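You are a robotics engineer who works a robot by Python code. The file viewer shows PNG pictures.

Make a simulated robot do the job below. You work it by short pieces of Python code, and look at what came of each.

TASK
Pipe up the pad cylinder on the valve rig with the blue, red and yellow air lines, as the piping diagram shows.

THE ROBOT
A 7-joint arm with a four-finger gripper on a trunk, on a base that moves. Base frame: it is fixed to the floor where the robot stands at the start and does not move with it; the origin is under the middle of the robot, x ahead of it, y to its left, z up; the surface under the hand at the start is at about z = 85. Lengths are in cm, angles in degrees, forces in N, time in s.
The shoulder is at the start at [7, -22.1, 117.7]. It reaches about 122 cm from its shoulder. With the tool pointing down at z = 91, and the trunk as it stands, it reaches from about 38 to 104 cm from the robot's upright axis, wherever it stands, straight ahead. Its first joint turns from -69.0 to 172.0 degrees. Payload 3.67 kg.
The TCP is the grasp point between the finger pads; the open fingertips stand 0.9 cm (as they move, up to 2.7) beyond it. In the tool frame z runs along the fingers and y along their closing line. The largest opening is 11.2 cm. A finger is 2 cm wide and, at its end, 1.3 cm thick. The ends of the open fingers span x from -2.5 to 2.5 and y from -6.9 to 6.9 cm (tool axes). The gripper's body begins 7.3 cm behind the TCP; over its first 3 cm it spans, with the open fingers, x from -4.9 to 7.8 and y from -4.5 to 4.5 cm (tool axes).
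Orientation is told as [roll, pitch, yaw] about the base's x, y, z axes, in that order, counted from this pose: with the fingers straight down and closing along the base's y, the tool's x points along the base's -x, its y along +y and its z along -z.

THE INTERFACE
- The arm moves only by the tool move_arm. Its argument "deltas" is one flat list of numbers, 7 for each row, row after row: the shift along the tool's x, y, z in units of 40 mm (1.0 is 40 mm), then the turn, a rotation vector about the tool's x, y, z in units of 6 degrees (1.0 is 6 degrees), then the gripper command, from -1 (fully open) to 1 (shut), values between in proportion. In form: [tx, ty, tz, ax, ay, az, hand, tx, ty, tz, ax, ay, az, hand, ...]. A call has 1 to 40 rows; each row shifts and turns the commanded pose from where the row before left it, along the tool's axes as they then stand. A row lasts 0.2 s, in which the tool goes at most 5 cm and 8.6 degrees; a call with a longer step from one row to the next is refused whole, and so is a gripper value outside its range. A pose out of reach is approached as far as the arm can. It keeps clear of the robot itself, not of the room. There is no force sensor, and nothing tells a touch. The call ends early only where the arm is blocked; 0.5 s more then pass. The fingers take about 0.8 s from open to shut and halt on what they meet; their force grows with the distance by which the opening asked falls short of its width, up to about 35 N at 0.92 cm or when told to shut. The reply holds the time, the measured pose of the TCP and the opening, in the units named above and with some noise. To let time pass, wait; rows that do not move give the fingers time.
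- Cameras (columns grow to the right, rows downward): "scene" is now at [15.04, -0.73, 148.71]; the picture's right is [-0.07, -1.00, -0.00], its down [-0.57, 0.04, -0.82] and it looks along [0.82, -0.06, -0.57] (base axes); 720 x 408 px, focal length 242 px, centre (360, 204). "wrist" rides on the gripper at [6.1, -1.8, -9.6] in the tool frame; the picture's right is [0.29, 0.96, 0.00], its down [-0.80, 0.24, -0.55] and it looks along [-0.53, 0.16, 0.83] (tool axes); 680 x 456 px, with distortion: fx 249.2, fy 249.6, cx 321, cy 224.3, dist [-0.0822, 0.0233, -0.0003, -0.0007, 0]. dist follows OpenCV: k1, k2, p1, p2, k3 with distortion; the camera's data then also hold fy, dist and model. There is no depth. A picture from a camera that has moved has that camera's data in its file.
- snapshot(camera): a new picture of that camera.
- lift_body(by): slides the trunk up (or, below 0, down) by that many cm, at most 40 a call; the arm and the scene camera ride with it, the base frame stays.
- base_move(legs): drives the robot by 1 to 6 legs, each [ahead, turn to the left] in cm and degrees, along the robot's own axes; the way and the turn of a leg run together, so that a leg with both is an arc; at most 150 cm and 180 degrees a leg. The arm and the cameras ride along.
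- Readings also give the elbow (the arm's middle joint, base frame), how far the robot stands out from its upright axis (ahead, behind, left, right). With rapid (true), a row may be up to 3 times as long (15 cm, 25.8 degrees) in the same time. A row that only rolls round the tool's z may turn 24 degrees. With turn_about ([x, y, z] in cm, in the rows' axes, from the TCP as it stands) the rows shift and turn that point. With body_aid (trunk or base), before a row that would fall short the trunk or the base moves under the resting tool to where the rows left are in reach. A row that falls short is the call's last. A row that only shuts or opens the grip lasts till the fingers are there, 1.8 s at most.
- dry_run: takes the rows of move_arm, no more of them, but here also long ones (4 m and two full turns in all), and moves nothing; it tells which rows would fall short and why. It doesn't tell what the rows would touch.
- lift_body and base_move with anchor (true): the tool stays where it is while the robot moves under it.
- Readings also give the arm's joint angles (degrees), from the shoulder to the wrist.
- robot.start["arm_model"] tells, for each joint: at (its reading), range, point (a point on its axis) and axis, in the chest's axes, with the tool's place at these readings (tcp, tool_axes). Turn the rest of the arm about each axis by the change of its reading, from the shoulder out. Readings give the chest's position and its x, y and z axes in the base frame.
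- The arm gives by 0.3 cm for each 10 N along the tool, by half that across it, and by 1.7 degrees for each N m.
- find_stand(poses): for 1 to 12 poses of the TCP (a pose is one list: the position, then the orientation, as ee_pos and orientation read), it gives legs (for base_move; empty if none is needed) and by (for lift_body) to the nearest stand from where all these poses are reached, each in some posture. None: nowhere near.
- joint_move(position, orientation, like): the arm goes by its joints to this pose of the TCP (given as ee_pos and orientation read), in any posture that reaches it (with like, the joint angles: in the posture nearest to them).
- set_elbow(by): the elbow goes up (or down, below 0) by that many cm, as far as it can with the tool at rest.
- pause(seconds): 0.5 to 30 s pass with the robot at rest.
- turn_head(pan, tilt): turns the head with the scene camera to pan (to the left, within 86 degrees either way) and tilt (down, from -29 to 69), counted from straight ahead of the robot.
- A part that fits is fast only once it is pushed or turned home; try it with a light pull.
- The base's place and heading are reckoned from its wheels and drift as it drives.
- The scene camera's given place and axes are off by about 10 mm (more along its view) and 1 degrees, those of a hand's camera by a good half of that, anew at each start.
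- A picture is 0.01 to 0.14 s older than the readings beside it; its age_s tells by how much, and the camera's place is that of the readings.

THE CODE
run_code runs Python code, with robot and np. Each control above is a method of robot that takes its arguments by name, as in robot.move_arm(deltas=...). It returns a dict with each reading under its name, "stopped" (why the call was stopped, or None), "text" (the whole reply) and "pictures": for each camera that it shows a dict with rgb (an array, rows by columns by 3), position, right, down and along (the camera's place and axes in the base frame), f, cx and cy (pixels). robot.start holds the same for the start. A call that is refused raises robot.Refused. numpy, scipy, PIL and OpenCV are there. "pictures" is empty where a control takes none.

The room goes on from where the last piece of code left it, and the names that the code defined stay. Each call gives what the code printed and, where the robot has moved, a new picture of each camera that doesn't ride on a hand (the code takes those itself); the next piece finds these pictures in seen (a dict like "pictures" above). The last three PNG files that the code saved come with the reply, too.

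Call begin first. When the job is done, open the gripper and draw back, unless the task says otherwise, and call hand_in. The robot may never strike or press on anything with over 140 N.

Request:
begin()

```text
The code runs in /workdir/runs/start0.
clock: 0.0
ee_pos: [63.13, -8.29, 123.01]
orientation: [0.0, 0.0, 0.0]
grip_width: 11.2
joint angles: [165.5, 4.1, 19.5, 109.2, -10.0, -58.7, 23.2]
elbow: [23.71, -24.61, 167.21]
trunk travel left (down, up): [-62.5, 21.5]
robot x, y, heading: [-0.19, 0.15, 0.0]
stands out: [69.6, 28.0, 30.0, 32.0]
chest position: [0.06, 0.03, 117.64]
chest axes: [[1.0, 0.0, -0.0001], [0.0, 1.0, 0.0002], [0.0001, -0.0002, 1.0]]
head pan, tilt: [-4.0, 35.0]
at 0 s; pictures: scene
```

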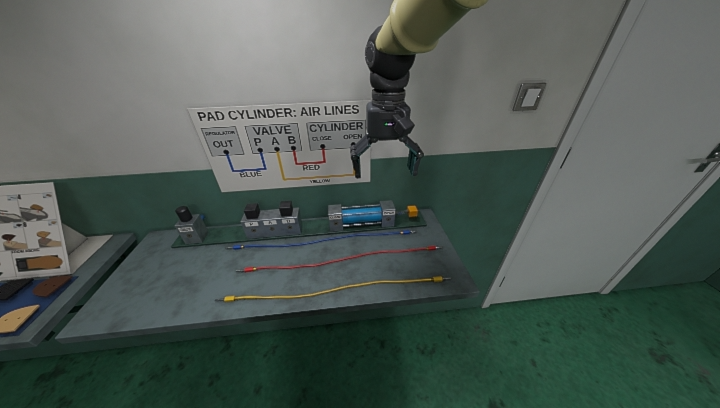

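```python
from PIL import Image
import cv2, json
print({k:(v if k!='pictures' else None) for k,v in robot.start.items()})
p=robot.start['pictures']['scene']
print({k:v for k,v in p.items() if k!='rgb'})
im=Image.fromarray(p['rgb'])
im.crop((150,80,480,330)).resize((1320,1000),Image.LANCZOS).save('a.png')
r=robot.snapshot(camera='wrist')
w=r['pictures']['wrist']
print({k:v for k,v in w.items() if k!='rgb'})
Image.fromarray(w['rgb']).resize((1360,912),Image.LANCZOS).save('w.png')
```

```text
{'stopped': None, 'text': 'clock: 0.0\nee_pos: [63.13, -8.29, 123.01]\norientation: [0.0, 0.0, 0.0]\ngrip_width: 11.2\njoint angles: [165.5, 4.1, 19.5, 109.2, -10.0, -58.7, 23.2]\nelbow: [23.71, -24.61, 167.21]\ntrunk travel left (down, up): [-62.5, 21.5]\nrobot x, y, heading: [-0.19, 0.15, 0.0]\nstands out: [69.6, 28.0, 30.0, 32.0]\nchest position: [0.06, 0.03, 117.64]\nchest axes: [[1.0, 0.0, -0.0001], [0.0, 1.0, 0.0002], [0.0001, -0.0002, 1.0]]\nhead pan, tilt: [-4.0, 35.0]', 'clock': 0.0, 'ee_pos': [63.13, -8.29, 123.01], 'orientation': [0.0, 0.0, 0.0], 'grip_width': 11.2, 'joint angles': [165.5, 4.1, 19.5, 109.2, -10.0, -58.7, 23.2], 'elbow': [23.71, -24.61, 167.21], 'trunk travel left (down, up)': [-62.5, 21.5], 'robot x, y, heading': [-0.19, 0.15, 0.0], 'stands out': [69.6, 28.0, 30.0, 32.0], 'chest position': [0.06, 0.03, 117.64], 'chest axes': [[1.0, 0.0, -0.0001], [0.0, 1.0, 0.0002], [0.0001, -0.0002, 1.0]], 'head pan, tilt': [-4.0, 35.0], 'pictures': None, 'arm_model': {'at': [165.46, 4.06, 19.46, 109.16, -9.99, -58.73, 23.22], 'range': [[-66.0, 170.0], [-23.0, 147.0], [-147.0, 147.0], [2.0, 144.0], [-164.0, 164.0], [-115.0, 115.0], [-172.0, 172.0]], 'point': [[6.98, -13.59, 0.01], [6.98, -22.12, 0.01], [10.89, -23.22, 15.08], [23.36, -24.58, 49.44], [37.39, -19.25, 44.55],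 [63.03, -8.25, 27.61], [63.03, -8.25, 22.11]], 'axis': [[0.0, -1.0, 0.0002], [0.968, -0.0001, -0.2509], [0.2503, -0.0706, 0.9656], [-0.3057, 0.9406, 0.148], [0.7856, 0.337, -0.519], [0.3944, -0.919, 0.0003], [0.0003, -0.0002, -1.0]], 'slides': [False, False, False, False, False, False, False], 'tcp': [63.04, -8.25, 5.46], 'tool_axes': [[-1.0, 0.0, -0.0003], [0.0, 1.0, -0.0002], [0.0003, -0.0002, -1.0]]}}
{'position': array([ 15.04,  -0.73, 148.71]), 'right': array([-6.900e-02, -9.976e-01, -2.000e-04]), 'down': array([-0.5724,  0.0398, -0.819 ]), 'along': array([ 0.8171, -0.0564, -0.5738]), 'f': 242.0, 'cx': 360.0, 'cy': 204.0, 'age_s': 0.023}
{'position': array([ 56.87, -10.11, 132.87]), 'right': array([-2.880e-01,  9.576e-01, -9.000e-04]), 'down': array([0.7965, 0.2401, 0.5549]), 'along': array([ 0.5316,  0.1591, -0.8319]), 'f': 249.2, 'cx': 321.0, 'cy': 224.3, 'fy': 249.6, 'dist': array([-0.0822,  0.0233, -0.0003, -0.0007,  0.    ]), 'model': 'radial', 'age_s': 0.025}
at 0 s; pictures: a.png, w.png
```

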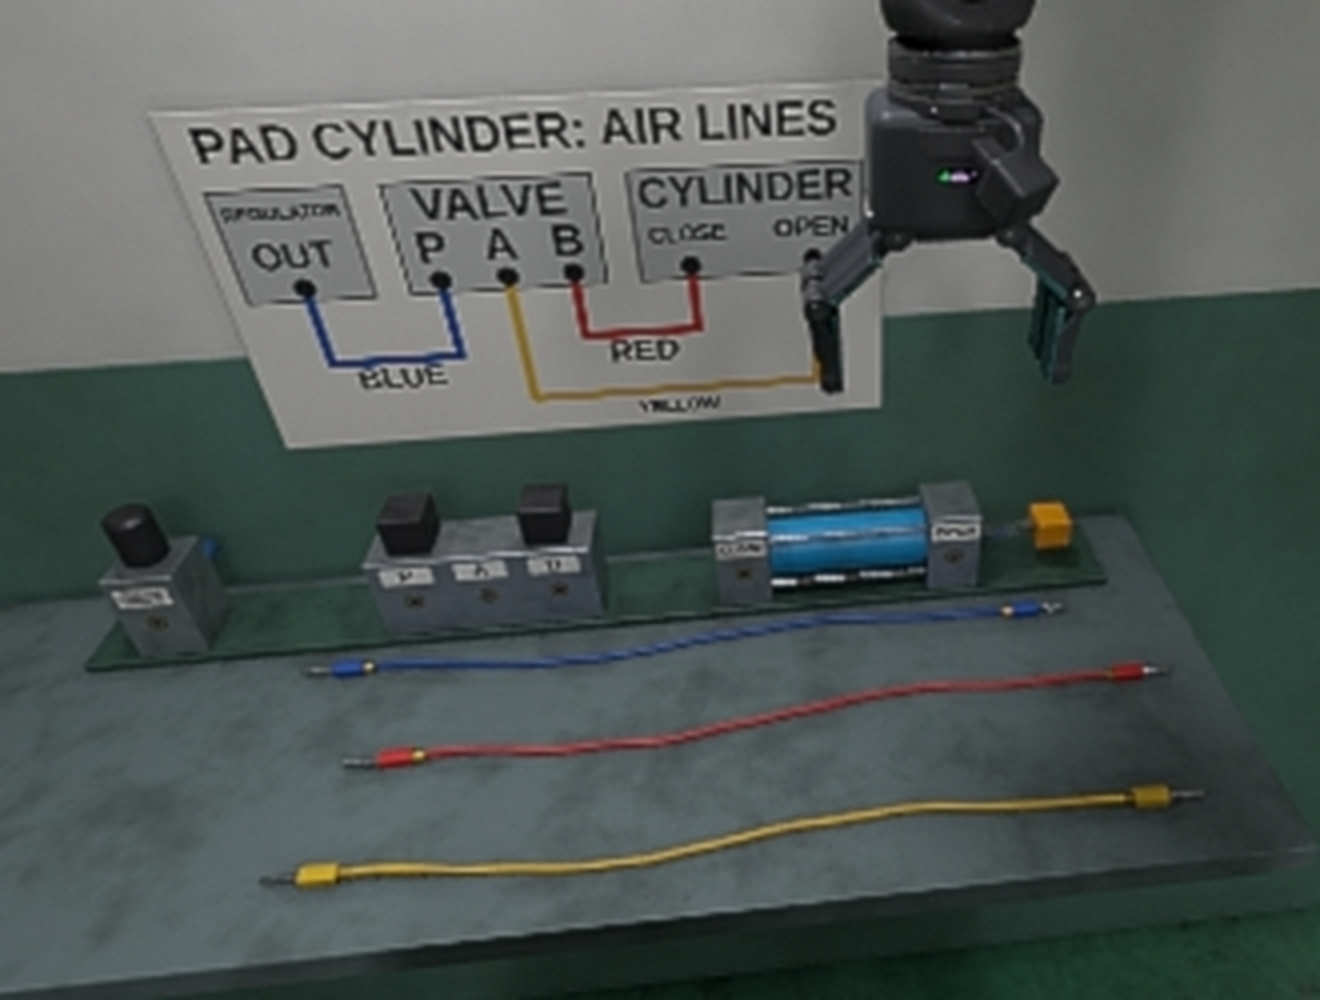

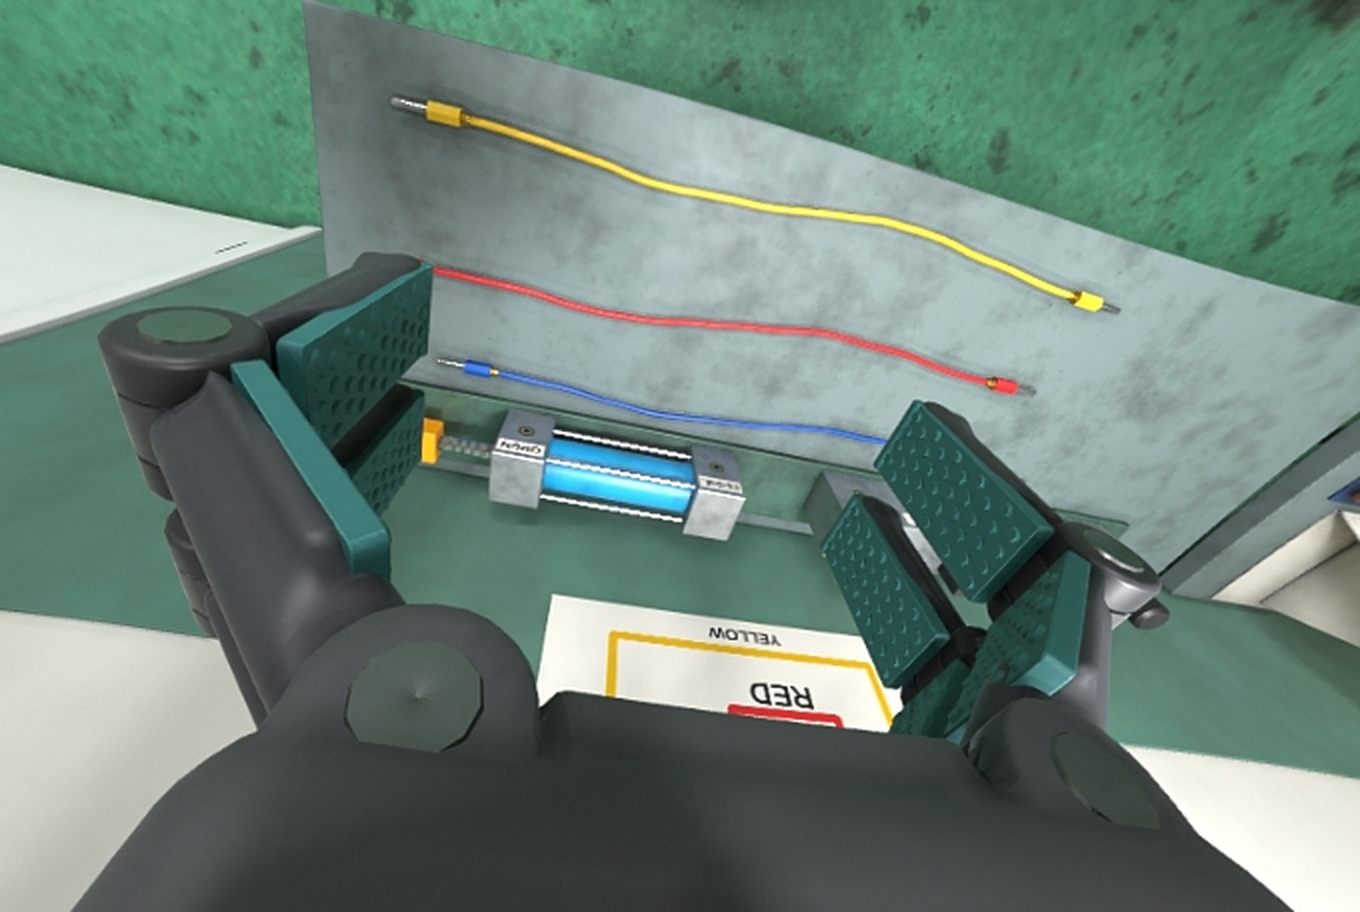

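```python
from scipy.spatial.transform import Rotation as Rot
R0=np.array([[-1,0,0],[0,1,0],[0,0,-1.]])
def ori2R(o): return Rot.from_euler('xyz',o,degrees=True).as_matrix()@R0
def R2ori(R): return Rot.from_matrix(R@R0.T).as_euler('xyz',degrees=True)
def camR(c): return np.array([c['right'],c['down'],c['along']]).T
def ray(c,u,v):
    if 'dist' in c and c.get('dist') is not None:
        K=np.array([[c['f'],0,c['cx']],[0,c['fy'],c['cy']],[0,0,1]])
        x=cv2.undistortPointsIter(np.array([[[u,v]]],float),K,np.array(c['dist']),None,None,(3,50,1e-9))[0,0]
    else: x=[(u-c['cx'])/c['f'],(v-c['cy'])/c['f']]
    d=camR(c)@np.array([x[0],x[1],1.]); return np.array(c['position']),d/np.linalg.norm(d)
def onz(c,u,v,z):
    o,d=ray(c,u,v); return o+d*(z-o[2])/d[2]
def proj(c,P):
    P=np.atleast_2d(np.array(P,float)); q=(P-np.array(c['position']))@camR(c)
    x=q[:,0]/q[:,2]; y=q[:,1]/q[:,2]
    if 'dist' in c:
        k1,k2,p1,p2,k3=c['dist']; r2=x*x+y*y; s=1+k1*r2+k2*r2**2+k3*r2**3
        x,y=x*s+2*p1*x*y+p2*(r2+2*x*x), y*s+p1*(r2+2*y*y)+2*p2*x*y
    return np.stack([c['f']*x+c['cx'],c.get('fy',c['f'])*y+c['cy']],1)
def tri(obs):
    A=np.zeros((3,3));b=np.zeros(3)
    for c,u,v in obs:
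        o,d=ray(c,u,v);M=np.eye(3)-np.outer(d,d);A+=M;b+=M@o
    P=np.linalg.solve(A,b)
    return P,[np.round(proj(c,P)[0]-[u,v],1) for c,u,v in obs]
np.set_printoptions(precision=2,suppress=True,linewidth=160)
s0=p;w0=w
def sc(x,y): return (150+(x+.5)/4-.5,80+(y+.5)/4-.5)
for n,(x,y) in dict(bLtip=(305,671),bL=(348,668),bR=(1025,608),bRtip=(1062,607),rLtip=(343,764),rL=(395,757),rR=(1128,672),rRtip=(1168,669),yLtip=(260,882),yL=(317,875),yR=(1150,796),yRtip=(1202,794)).items():
    print(n,onz(s0,*sc(x,y),85.7))
for n,(x,y) in dict(plateL=(88,668),plateR=(1105,580),tFR=(1315,848),tBR=(1122,512),regbase=(135,655),regbase2=(207,651),valve1=(385,635),valve2=(604,614)).items():
    print(n,onz(s0,*sc(x,y),85.))
print(tri([(s0,*sc(954,555)),(w0,527/2,430/2)]))
print(tri([(s0,*sc(743,574)),(w0,716/2,466/2)]))
print(tri([(s0,*sc(1150,796)),(w0,445/2,113/2)]))
print(tri([(s0,*sc(317,875)),(w0,1090/2,301/2)]))
print(tri([(s0,*sc(395,757)),(w0,1006/2,386/2)]))
print(tri([(s0,*sc(1025,608)),(w0,478/2,368/2)]))
```

```text
bLtip [80.87 43.32 85.7 ]
bL [80.99 39.57 85.7 ]
bR [ 84.79 -23.48  85.7 ]
bRtip [ 84.68 -27.12  85.7 ]
rLtip [69.84 36.19 85.7 ]
rL [70.28 32.19 85.7 ]
rR [ 75.6  -30.81  85.7 ]
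rRtip [ 75.72 -34.54  85.7 ]
yLtip [59.28 38.43 85.7 ]
yL [59.58 34.52 85.7 ]
yR [ 62.21 -28.34  85.7 ]
yRtip [ 62.11 -32.49  85.7 ]
plateL [83.37 63.8  85.  ]
plateR [ 89.23 -32.86  85.  ]
tFR [ 57.21 -39.52  85.  ]
tBR [100.75 -38.22  85.  ]
regbase [84.83 60.39 85.  ]
regbase2 [84.91 53.95 85.  ]
valve1 [85.98 38.02 85.  ]
valve2 [87.55 17.57 85.  ]
(array([ 80.96, -14.15,  96.15]), [array([-2.9, -0.7]), array([-5.1, -3.3])])
(array([80.16,  3.63, 95.72]), [array([-1. , -0.8]), array([-1.5, -2. ])])
(array([ 60.04, -25.95,  88.49]), [array([-3.7,  0.4]), array([-7.3, -3.3])])
(array([57.01, 32.56, 89.62]), [array([-0.6, -0.6]), array([-0.9, -1. ])])
(array([66.54, 30.04, 90.22]), [array([-0.5, -0.5]), array([-0.7, -0.9])])
(array([ 79.26, -20.37,  90.88]), [array([-3.6, -0.2]), array([-6.5, -3. ])])
at 0 s; pictures: none, as the robot has not moved
```

```python
import pickle
state={'r':robot.start,'g':-1.0}
def cur():
    r=state['r']; return np.array(r['ee_pos'],float),ori2R(r['orientation'])
def rows_to(p0,Ra,p1,Rb,g,step=3.0,astep=6.0,nmin=1):
    rv=Rot.from_matrix(Ra.T@Rb).as_rotvec()
    n=int(max(nmin,np.ceil(np.linalg.norm(p1-p0)/step),np.ceil(np.degrees(np.linalg.norm(rv))/astep)))
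    rows=[];R=Ra.copy();dR=Rot.from_rotvec(rv/n).as_matrix()
    for i in range(n):
        t=R.T@((p1-p0)/n)
        rows.append(list(t/4)+list(np.degrees(rv/n)/6)+[g]); R=R@dR
    return rows
def show(r):
    print('t',r['clock'],'pos',r['ee_pos'],'ori',r['orientation'],'w',r['grip_width'],'J',r['joint angles'],'stop',r['stopped'])
def send(rows,quiet=False,**kw):
    for i in range(0,len(rows),40):
        r=robot.move_arm(deltas=[float(x) for row in rows[i:i+40] for x in row],**kw)
        state['r']=r
        if r['stopped']: print('STOPPED',r['text']);break
    if not quiet: show(r)
    return r
def goto(pos=None,ori=None,g=None,step=3.0,astep=6.0,quiet=False,R=None,**kw):
    p0,Ra=cur()
    if g is None: g=state['g']
    state['g']=g
    p1=p0 if pos is None else np.array(pos,float)
    Rb=R if R is not None else (Ra if ori is None else ori2R(ori))
    return send(rows_to(p0,Ra,p1,Rb,g,step,astep),quiet,**kw)
def dry(pos,ori=None,R=None):
    p0,Ra=cur()
    rows=rows_to(p0,Ra,np.array(pos,float),R if R is not None else ori2R(ori),state['g'],8,15)
    r=robot.dry_run(deltas=[float(x) for row in rows for x in row]); return r['text']
shots=[]
def snap(name=None,cam='wrist',scale=2):
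    r=robot.snapshot(camera=cam); c=dict(r['pictures'][cam])
    for k in ['ee_pos','orientation','grip_width','joint angles']:
        c[k]=r.get(k,state['r'][k])
    if 'ee_pos' in r: state['r']=r
    c['cam']=cam
    shots.append(c); c['id']=len(shots)-1
    if name:
        im=Image.fromarray(c['rgb']); im.resize((im.width*scale,im.height*scale),Image.LANCZOS).save(name)
    return c
c=snap(); print(robot.snapshot(camera='wrist')['text'])
r=goto([66,-12,108],[0,0,0]); print(r['text']); print(r['pictures'].keys())
c=snap('w1.png'); print(c['id'])
r=goto([66,8,108],[0,0,0]); c=snap('w2.png'); print(c['id'])
r=goto([66,30,108],[0,0,0]); c=snap('w3.png'); print(c['id'])
```

```text
taken
t 1.8 pos [66.03, -11.86, 108.34] ori [0.0, 0.1, 0.0] w 11.2 J [154.3, 3.2, 14.4, 113.2, -13.1, -43.2, 21.4] stop None
clock: 1.8
ee_pos: [66.03, -11.86, 108.34]
orientation: [0.0, 0.1, 0.0]
grip_width: 11.2
joint angles: [154.3, 3.2, 14.4, 113.2, -13.1, -43.2, 21.4]
elbow: [32.64, -24.07, 162.98]
joints allow a turn about the tool's z of: [80.0, -240.0]
trunk travel left (down, up): [-62.5, 21.5]
robot x, y, heading: [-0.19, 0.15, 0.0]
stands out: [72.7, 28.0, 30.0, 31.2]
chest position: [0.08, -0.11, 117.78]
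chest axes: [[1.0, 0.0, 0.0004], [0.0, 1.0, 0.0001], [-0.0004, -0.0001, 1.0]]
head pan, tilt: [-4.0, 35.0]
dict_keys([])
1
t 3.6 pos [65.83, 7.89, 107.71] ori [-0.1, 0.0, 0.0] w 11.2 J [151.4, -10.5, 26.2, 104.4, -5.6, -45.7, 31.8] stop None
2
t 5.7 pos [66.27, 29.88, 108.18] ori [-0.1, 0.0, 0.0] w 11.2 J [137.9, -16.2, 45.7, 82.7, -23.2, -58.7, 57.2] stop None
3
at 6 s; pictures: scene, w1.png, w2.png, w3.png
```

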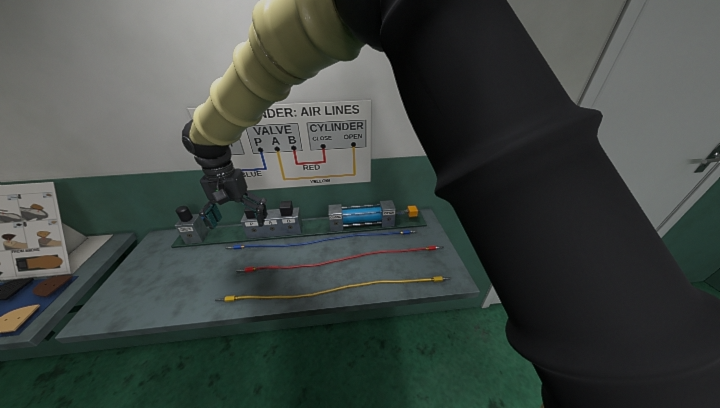

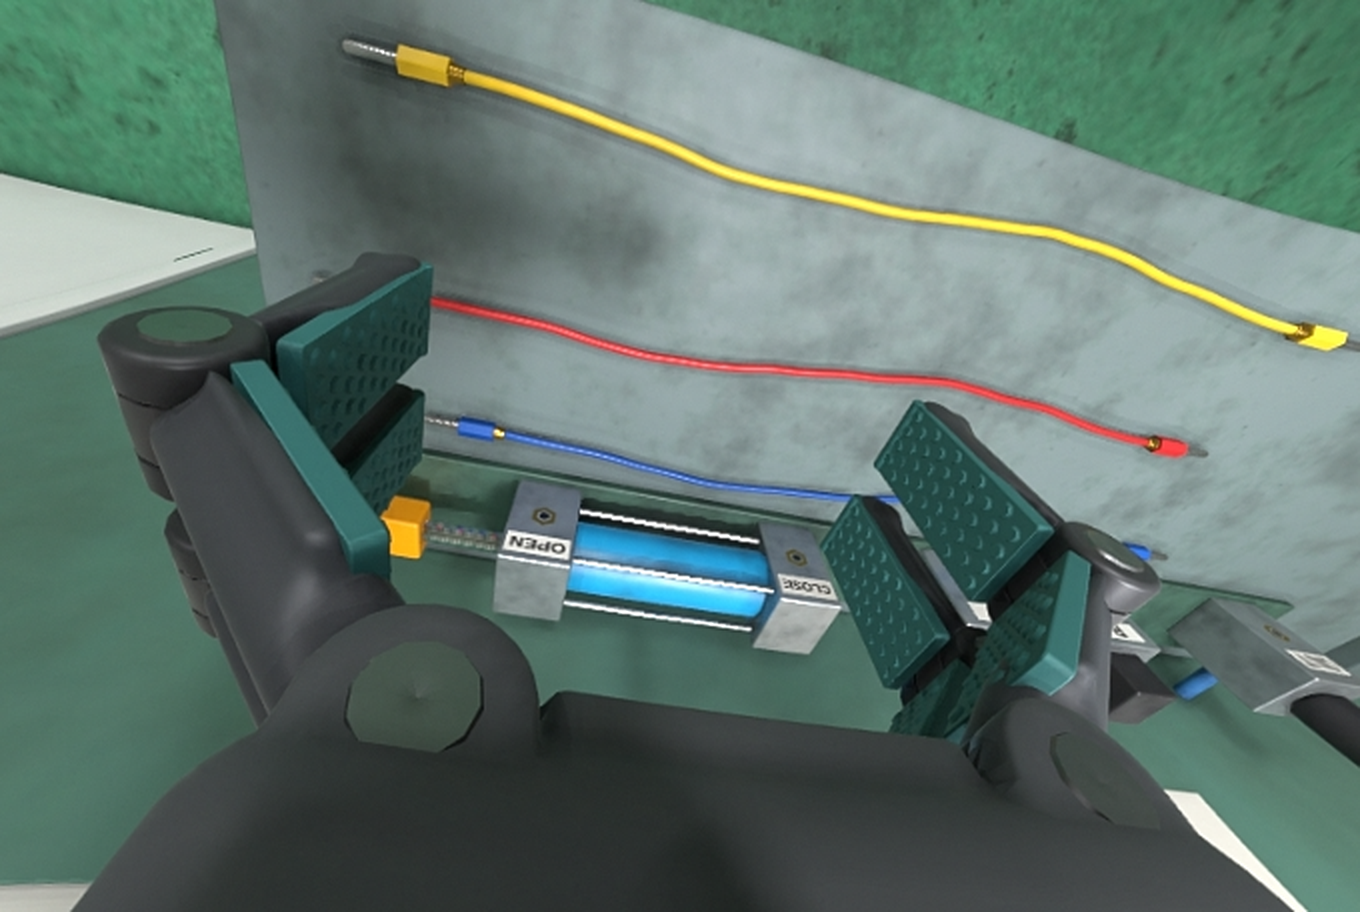

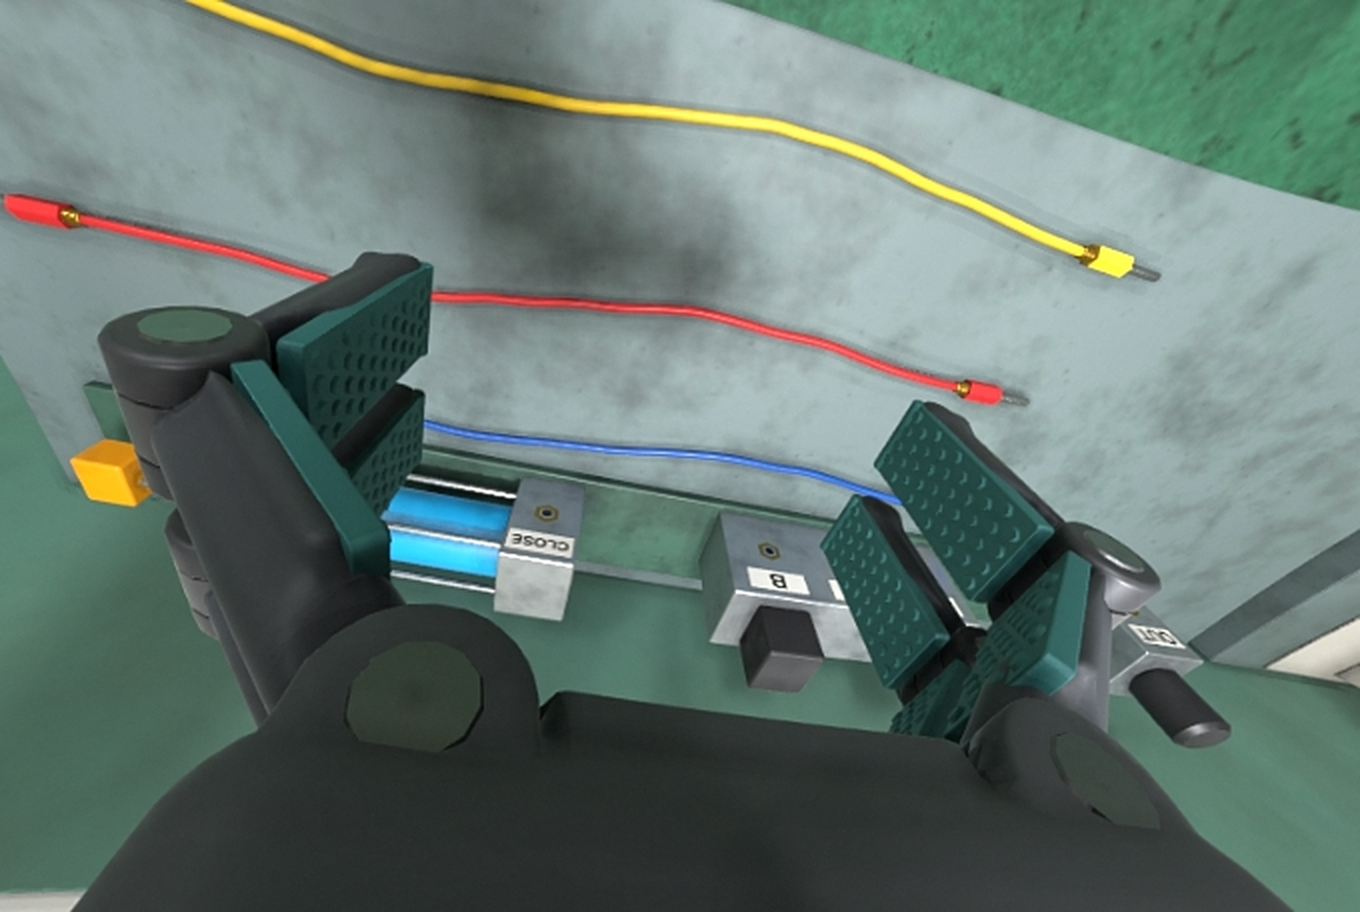

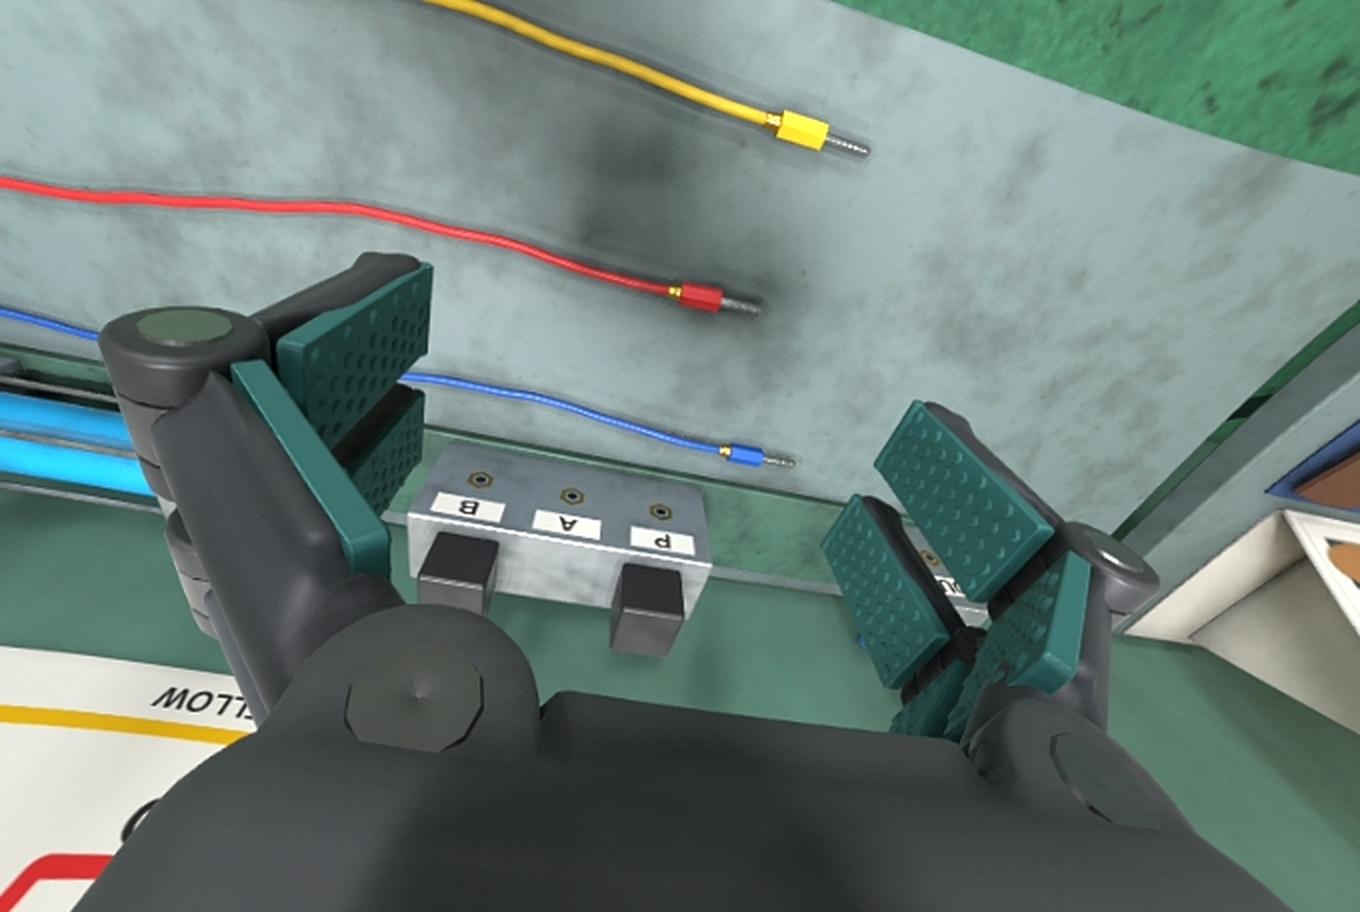

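```python
r=robot.snapshot(camera='wrist'); print(r.keys())
for i in range(6):
    r=robot.pause(seconds=0.5); state['r']=r
    c=robot.snapshot(camera='wrist')['pictures']['wrist']
    print(r['clock'],r['ee_pos'],r['orientation'],r['joint angles'],r['chest position'],r['robot x, y, heading'],c['position'],np.round(c['along']*1000,1))
for c in shots:
    R=ori2R(c['orientation']); print(R.T@(c['position']-np.array(c['ee_pos'])), np.round((R.T@camR(c)).T.ravel()*100,2))
```

```text
dict_keys(['stopped', 'text', 'taken', 'pictures'])
6.2 [66.2, 29.99, 108.14] [0.0, 0.0, 0.0] [137.9, -16.1, 45.7, 82.9, -23.1, -58.5, 57.1] [0.08, -0.13, 117.73] [-0.19, 0.15, 0.0] [ 60.04  28.07 117.82] [ 530.3  158.5 -832.8]
6.7 [66.2, 29.99, 108.13] [0.0, 0.0, 0.0] [137.9, -16.1, 45.7, 82.9, -23.1, -58.5, 57.1] [0.09, -0.12, 117.73] [-0.19, 0.15, 0.0] [ 60.04  28.07 117.81] [ 530.3  158.5 -832.8]
7.2 [66.2, 30.0, 108.13] [0.0, 0.0, 0.0] [137.9, -16.1, 45.7, 82.9, -23.1, -58.5, 57.1] [0.08, -0.11, 117.73] [-0.19, 0.15, 0.0] [ 60.04  28.08 117.81] [ 530.3  158.4 -832.8]
7.7 [66.2, 30.0, 108.13] [0.0, 0.0, 0.0] [137.9, -16.1, 45.7, 82.9, -23.1, -58.5, 57.1] [0.08, -0.11, 117.73] [-0.19, 0.15, 0.0] [ 60.04  28.08 117.81] [ 530.3  158.4 -832.9]
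8.2 [66.2, 30.0, 108.13] [0.0, 0.0, 0.0] [137.9, -16.1, 45.7, 82.9, -23.1, -58.5, 57.1] [0.08, -0.11, 117.73] [-0.19, 0.15, 0.0] [ 60.04  28.08 117.81] [ 530.3  158.4 -832.9]
8.7 [66.2, 30.0, 108.13] [0.0, 0.0, 0.0] [137.9, -16.1, 45.7, 82.9, -23.1, -58.5, 57.1] [0.08, -0.11, 117.73] [-0.19, 0.15, 0.0] [ 60.04  28.08 117.81] [ 530.3  158.4 -832.8]
[ 6.26 -1.82 -9.86] [ 28.8   95.76   0.09 -79.65  24.01 -55.49 -53.16  15.91  83.19]
[ 6.15 -1.82 -9.57] [ 28.85  95.74  -0.28 -79.7   23.85 -55.49 -53.07  16.24  83.19]
[ 6.18 -1.7  -9.66] [ 28.72  95.79   0.21 -79.73  24.02 -55.37 -53.08  15.74  83.27]
[ 6.02 -1.7  -9.69] [ 28.85  95.75   0.03 -79.73  24.04 -55.36 -53.02  15.96  83.27]
at 9 s; pictures: scene
```

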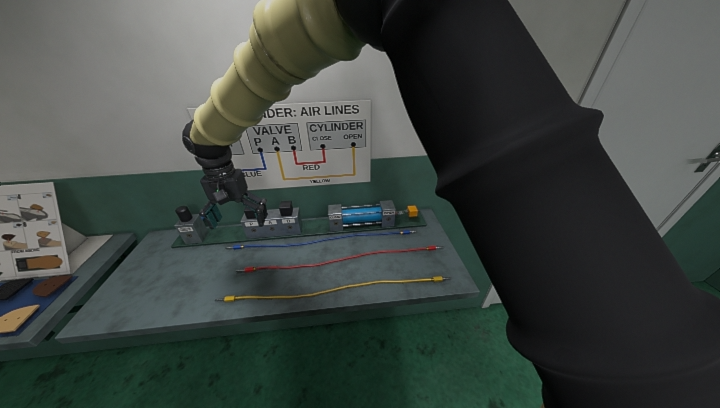

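```python
state['cmd']=(np.array([66.2,30.0,108.13]),ori2R([0,0,0]))
def meas():
    r=state['r']; return np.array(r['ee_pos'],float),ori2R(r['orientation'])
def cur(): return state['cmd'][0].copy(),state['cmd'][1].copy()
def settle(s=0.5):
    state['r']=robot.pause(seconds=s); return state['r']
def resync():
    settle(); state['cmd']=meas()
def goto(pos=None,ori=None,g=None,step=3.0,astep=6.0,quiet=False,R=None,wait=0.5,**kw):
    p0,Ra=cur()
    if g is None: g=state['g']
    state['g']=g
    p1=p0 if pos is None else np.array(pos,float)
    Rb=R if R is not None else (Ra if ori is None else ori2R(ori))
    r=send(rows_to(p0,Ra,p1,Rb,g,step,astep),True,**kw)
    state['cmd']=(p1,Rb); st=r['stopped']
    if st or 'short' in r['text']:
        print('!!',r['text']); resync(); raise RuntimeError('move stopped')
    if wait: r=settle(wait)
    pm,Rm=meas()
    if not quiet: show(r); print('   err',pm-p1,np.degrees(Rot.from_matrix(Rm@Rb.T).as_rotvec()))
    return r
S=shots
def T(*o): 
    P,e=tri([(S[i],(u+.5)/2-.5,(v+.5)/2-.5) for i,u,v in o]); return P,np.array(e).ravel()
print('OPEN',T((0,527,430),(1,544,515)))
print('CLOSE',T((0,716,466),(1,796,557),(2,546,513)))
print('B',T((2,769,550),(3,481,479)))
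print('OUT',T((1,1276,631),(3,929,557)))
print('yL',T((0,1090,301),(1,1322,336),(2,1110,262),(3,802,131)))
print('yLtip',T((0,1119,309),(2,1159,275),(3,871,151)))
print('rL',T((1,1170,447),(2,984,393),(3,701,297)))
print('rLtip',T((1,1208,454),(2,1028,401),(3,762,307)))
print('bL',T((1,1137,551),(3,745,455)))
print('valve top corner',T((2,736,591),(3,409,512)))
print('sol top',T((2,767,641),(3,419,572)))
```

```text
OPEN (array([ 85.21, -13.64,  90.21]), array([ 0.6, -0.1, -0.8,  0.2]))
CLOSE (array([83.84,  6.17, 90.41]), array([ 0.6,  0.3, -0.6,  0.8, -0.2, -1.2]))
B (array([83.39, 23.35, 90.06]), array([-0.3,  1.3,  0.4, -1.4]))
OUT (array([80.72, 58.35, 90.16]), array([-0.2,  1.9,  0.4, -2.3]))
yL (array([57.28, 36.71, 85.72]), array([-0.4,  1. , -3.2,  1.9,  0.1, -0.6,  1.9, -4.3]))
yLtip (array([57.  , 41.3 , 84.86]), array([-0.2,  1.2, -1.8,  0.2,  1.6, -2.7]))
rL (array([67.83, 34.44, 86.01]), array([-1.2,  1.8, -0.1,  0.3,  0.9, -2.9]))
rLtip (array([67.39, 38.51, 85.8 ]), array([-1.6,  1.3,  0.6,  0.4,  0.6, -2.4]))
bL (array([78.14, 41.82, 86.25]), array([-0.6,  2.1,  0.7, -2.6]))
valve top corner (array([83.7 , 20.03, 94.53]), array([-0.2,  0.9,  0.3, -0.9]))
sol top (array([84.47, 21.99, 97.94]), array([-0.3,  2.9,  1. , -3.2]))
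at 9 s; pictures: none, as the robot has not moved
```

```python
poses=[([70,31,98],[0,-20,3.6]),([70,38,98],[0,-10,-30]),([70,24,98],[0,-10,35]),([68,30,96],[0,-40,3.6])]
for i,(P,o) in enumerate(poses):
    print(dry(P,o)[:200])
    goto(P,o); c=snap(f'w{i}.png'); print(c['id'])
```

```text
every row is in reach
t 10.5 pos [69.91, 30.88, 97.98] ori [0.0, -20.0, 3.9] w 11.2 J [131.1, -17.5, 46.4, 89.2, -59.3, -42.9, 81.6] stop None
   err [-0.09 -0.12 -0.02] [ 0.  -0.   0.3]
4
every row is in reach
t 12.7 pos [69.88, 37.9, 97.85] ori [-0.1, -10.0, -30.2] w 11.2 J [118.2, -20.3, 56.5, 70.2, -56.5, -66.7, 106.1] stop None
   err [-0.12 -0.1  -0.15] [-0.09  0.05 -0.22]
5
every row is in reach
t 15.9 pos [69.97, 24.05, 97.99] ori [0.1, -10.2, 35.0] w 11.2 J [115.8, 2.1, 62.3, 93.0, -71.0, -57.4, 47.2] stop None
   err [-0.03  0.05 -0.01] [ 0.2  -0.11  0.02]
6
every row is in reach
t 18.4 pos [67.98, 30.06, 96.06] ori [0.2, -40.1, 3.5] w 11.2 J [125.7, -14.2, 52.9, 100.7, -104.1, -53.6, 118.3] stop None
   err [-0.02  0.06  0.06] [ 0.16 -0.09  0.03]
7
at 18 s; pictures: scene, w1.png, w2.png, w3.png
```

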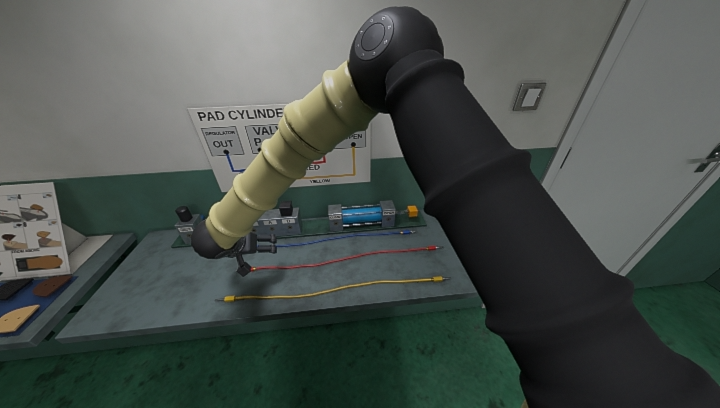

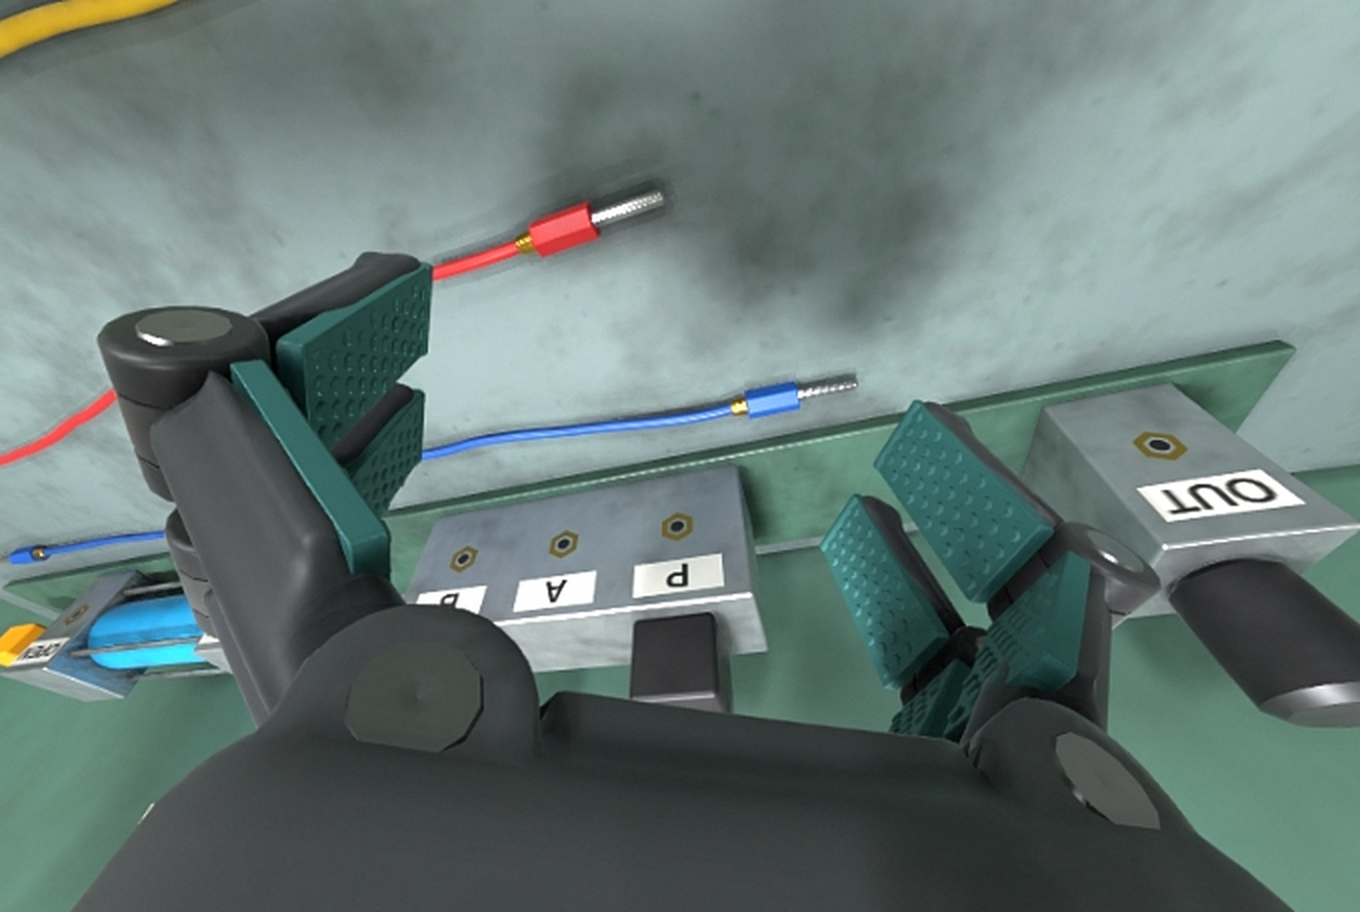

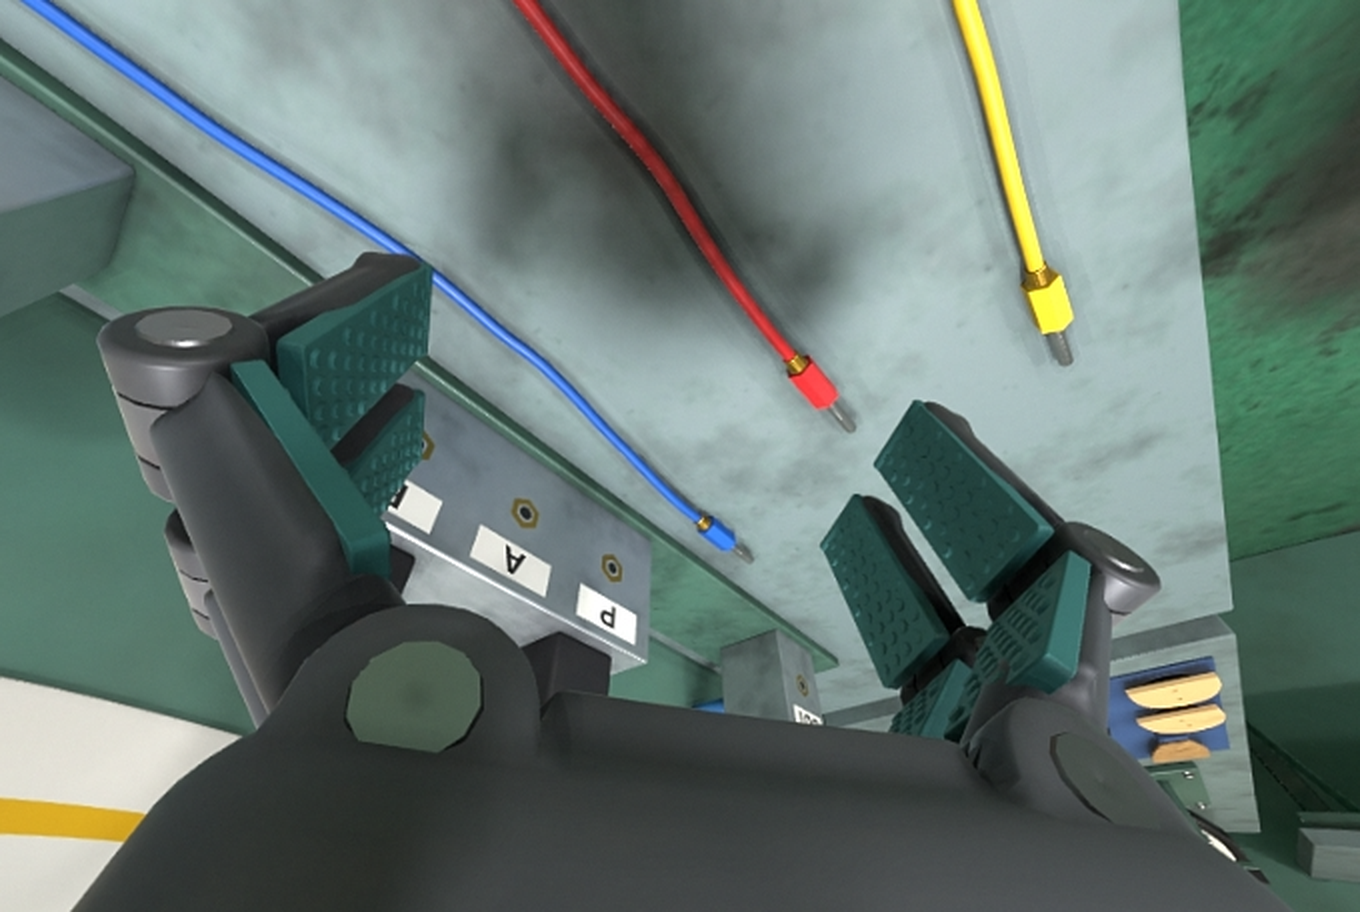

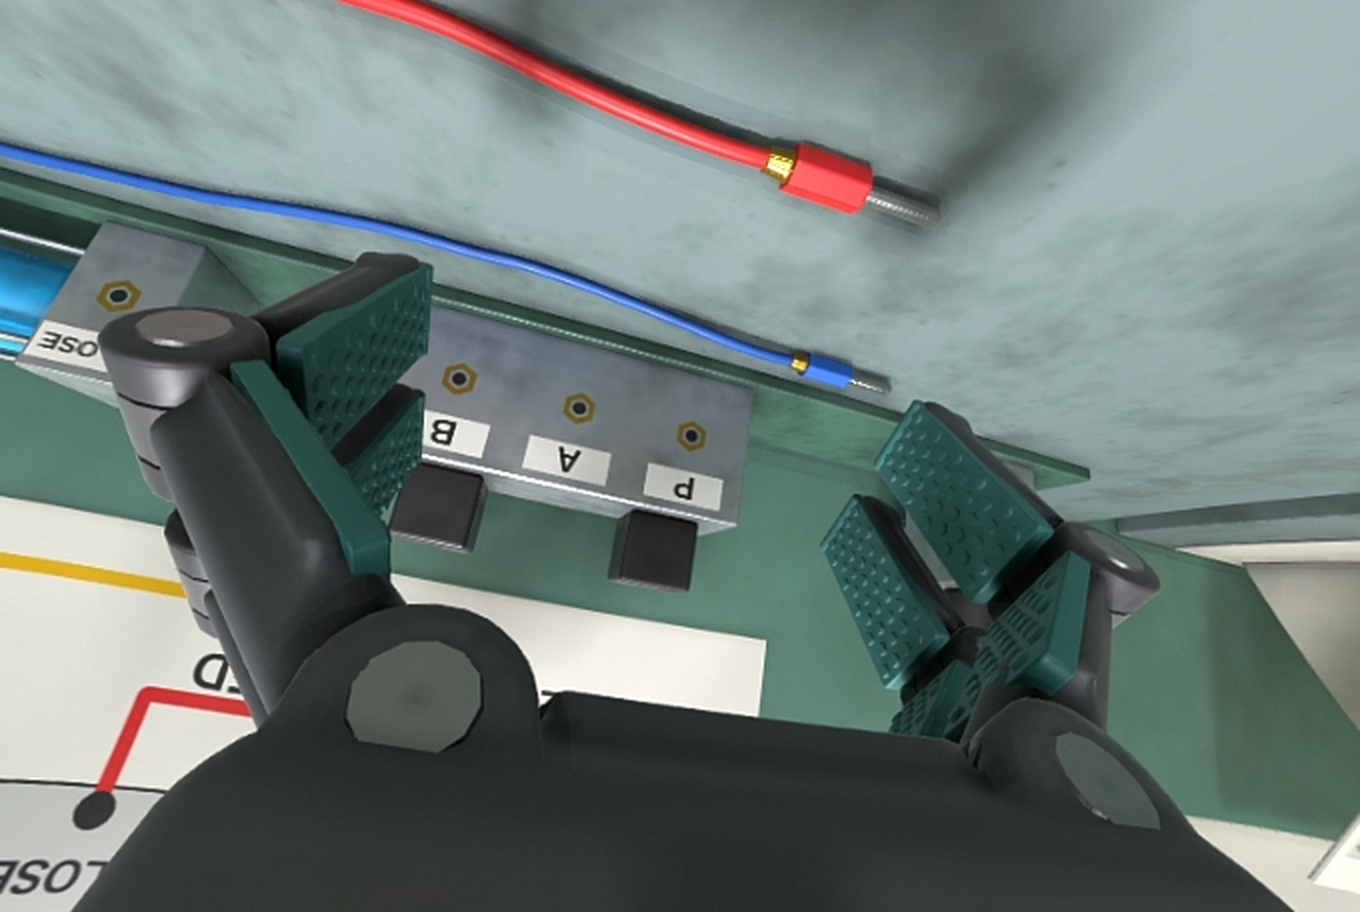

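```python
need=[[78,58.3,90,0,-12,3.6],[82,-13.6,90,0,-12,3.6],[78,42,86,0,0,90],[82,-23,86,0,0,-90],[60,-28,86,0,0,-90],[57,37,86,0,0,90]]
for n in need:
    print(n,robot.find_stand(poses=[n])['text'])
print(robot.find_stand(poses=need)['text'])
print(dry([72,52,98],[0,-15,3.6]))
print(dry([78,58.3,90],[0,-12,3.6]))
```

```text
[78, 58.3, 90, 0, -12, 3.6] legs: [[0.0, 33.7], [27.04, 0.0], [0.0, -33.7]]
by: 0.0
[82, -13.6, 90, 0, -12, 3.6] legs: []
by: 0.0
[78, 42, 86, 0, 0, 90] legs: [[0.0, 26.6], [16.77, 0.0], [0.0, -26.6]]
by: 0.0
[82, -23, 86, 0, 0, -90] legs: []
by: 0.0
[60, -28, 86, 0, 0, -90] legs: []
by: 0.0
[57, 37, 86, 0, 0, 90] legs: []
by: 0.0
legs: [[0.0, 56.3], [27.04, 0.0], [0.0, -56.3]]
by: 0.0
would fall short: row 3 (row 3: joint 2 at its end (1 is at the shoulder); short by 2.8 cm and 3.0 degrees; no clear posture reaches the last pose from here; it does with the tool turned by [14.0, 1.0, 4.0] degrees about the base axes; with body_aid the robot looks for a place from which the rows are in reach)
would fall short: row 3, 4 (row 3: joint 2 at its end (1 is at the shoulder); short by 2.6 cm and 2.0 degrees; no clear posture reaches the last pose from here; with body_aid the robot looks for a place from which the rows are in reach)
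at 18 s; pictures: scene
```

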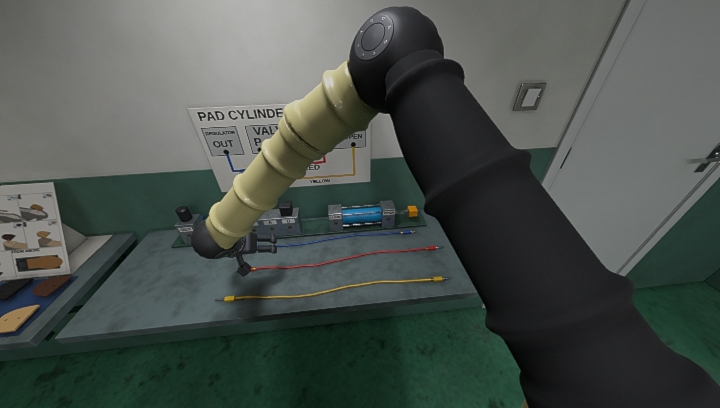

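```python
goto([62,10,112],[0,0,0])
goto([58,-12,118],[0,0,0])
r=robot.turn_head(pan=65,tilt=55); print(r['text'])
c=snap('a.png','scene')
r=robot.turn_head(pan=0,tilt=60)
c=snap('b.png','scene')
```

```text
t 21.2 pos [61.82, 9.92, 111.73] ori [0.1, -0.2, 0.1] w 11.2 J [127.4, 17.1, 66.2, 107.0, -57.7, -71.3, 76.8] stop None
   err [-0.18 -0.08 -0.27] [ 0.1 -0.2  0.1]
t 23.7 pos [57.95, -12.09, 117.89] ori [0.0, -0.2, 0.0] w 11.2 J [136.5, 42.2, 62.8, 120.0, -58.0, -80.3, 66.7] stop None
   err [-0.05 -0.09 -0.11] [ 0.  -0.2  0. ]
clock: 25.5
ee_pos: [57.94, -12.12, 117.9]
orientation: [0.1, -0.2, 0.0]
grip_width: 11.2
joint angles: [136.5, 42.2, 62.8, 120.0, -58.0, -80.3, 66.8]
elbow: [36.15, -54.75, 146.02]
trunk travel left (down, up): [-62.5, 21.5]
robot x, y, heading: [-0.19, 0.15, 0.0]
stands out: [63.5, 28.0, 30.0, 63.8]
chest position: [0.05, 0.06, 117.85]
chest axes: [[1.0, 0.0, -0.0002], [0.0, 1.0, 0.0004], [0.0002, -0.0004, 1.0]]
head pan, tilt: [64.9, 54.9]
at 27 s; pictures: scene, a.png, b.png
```

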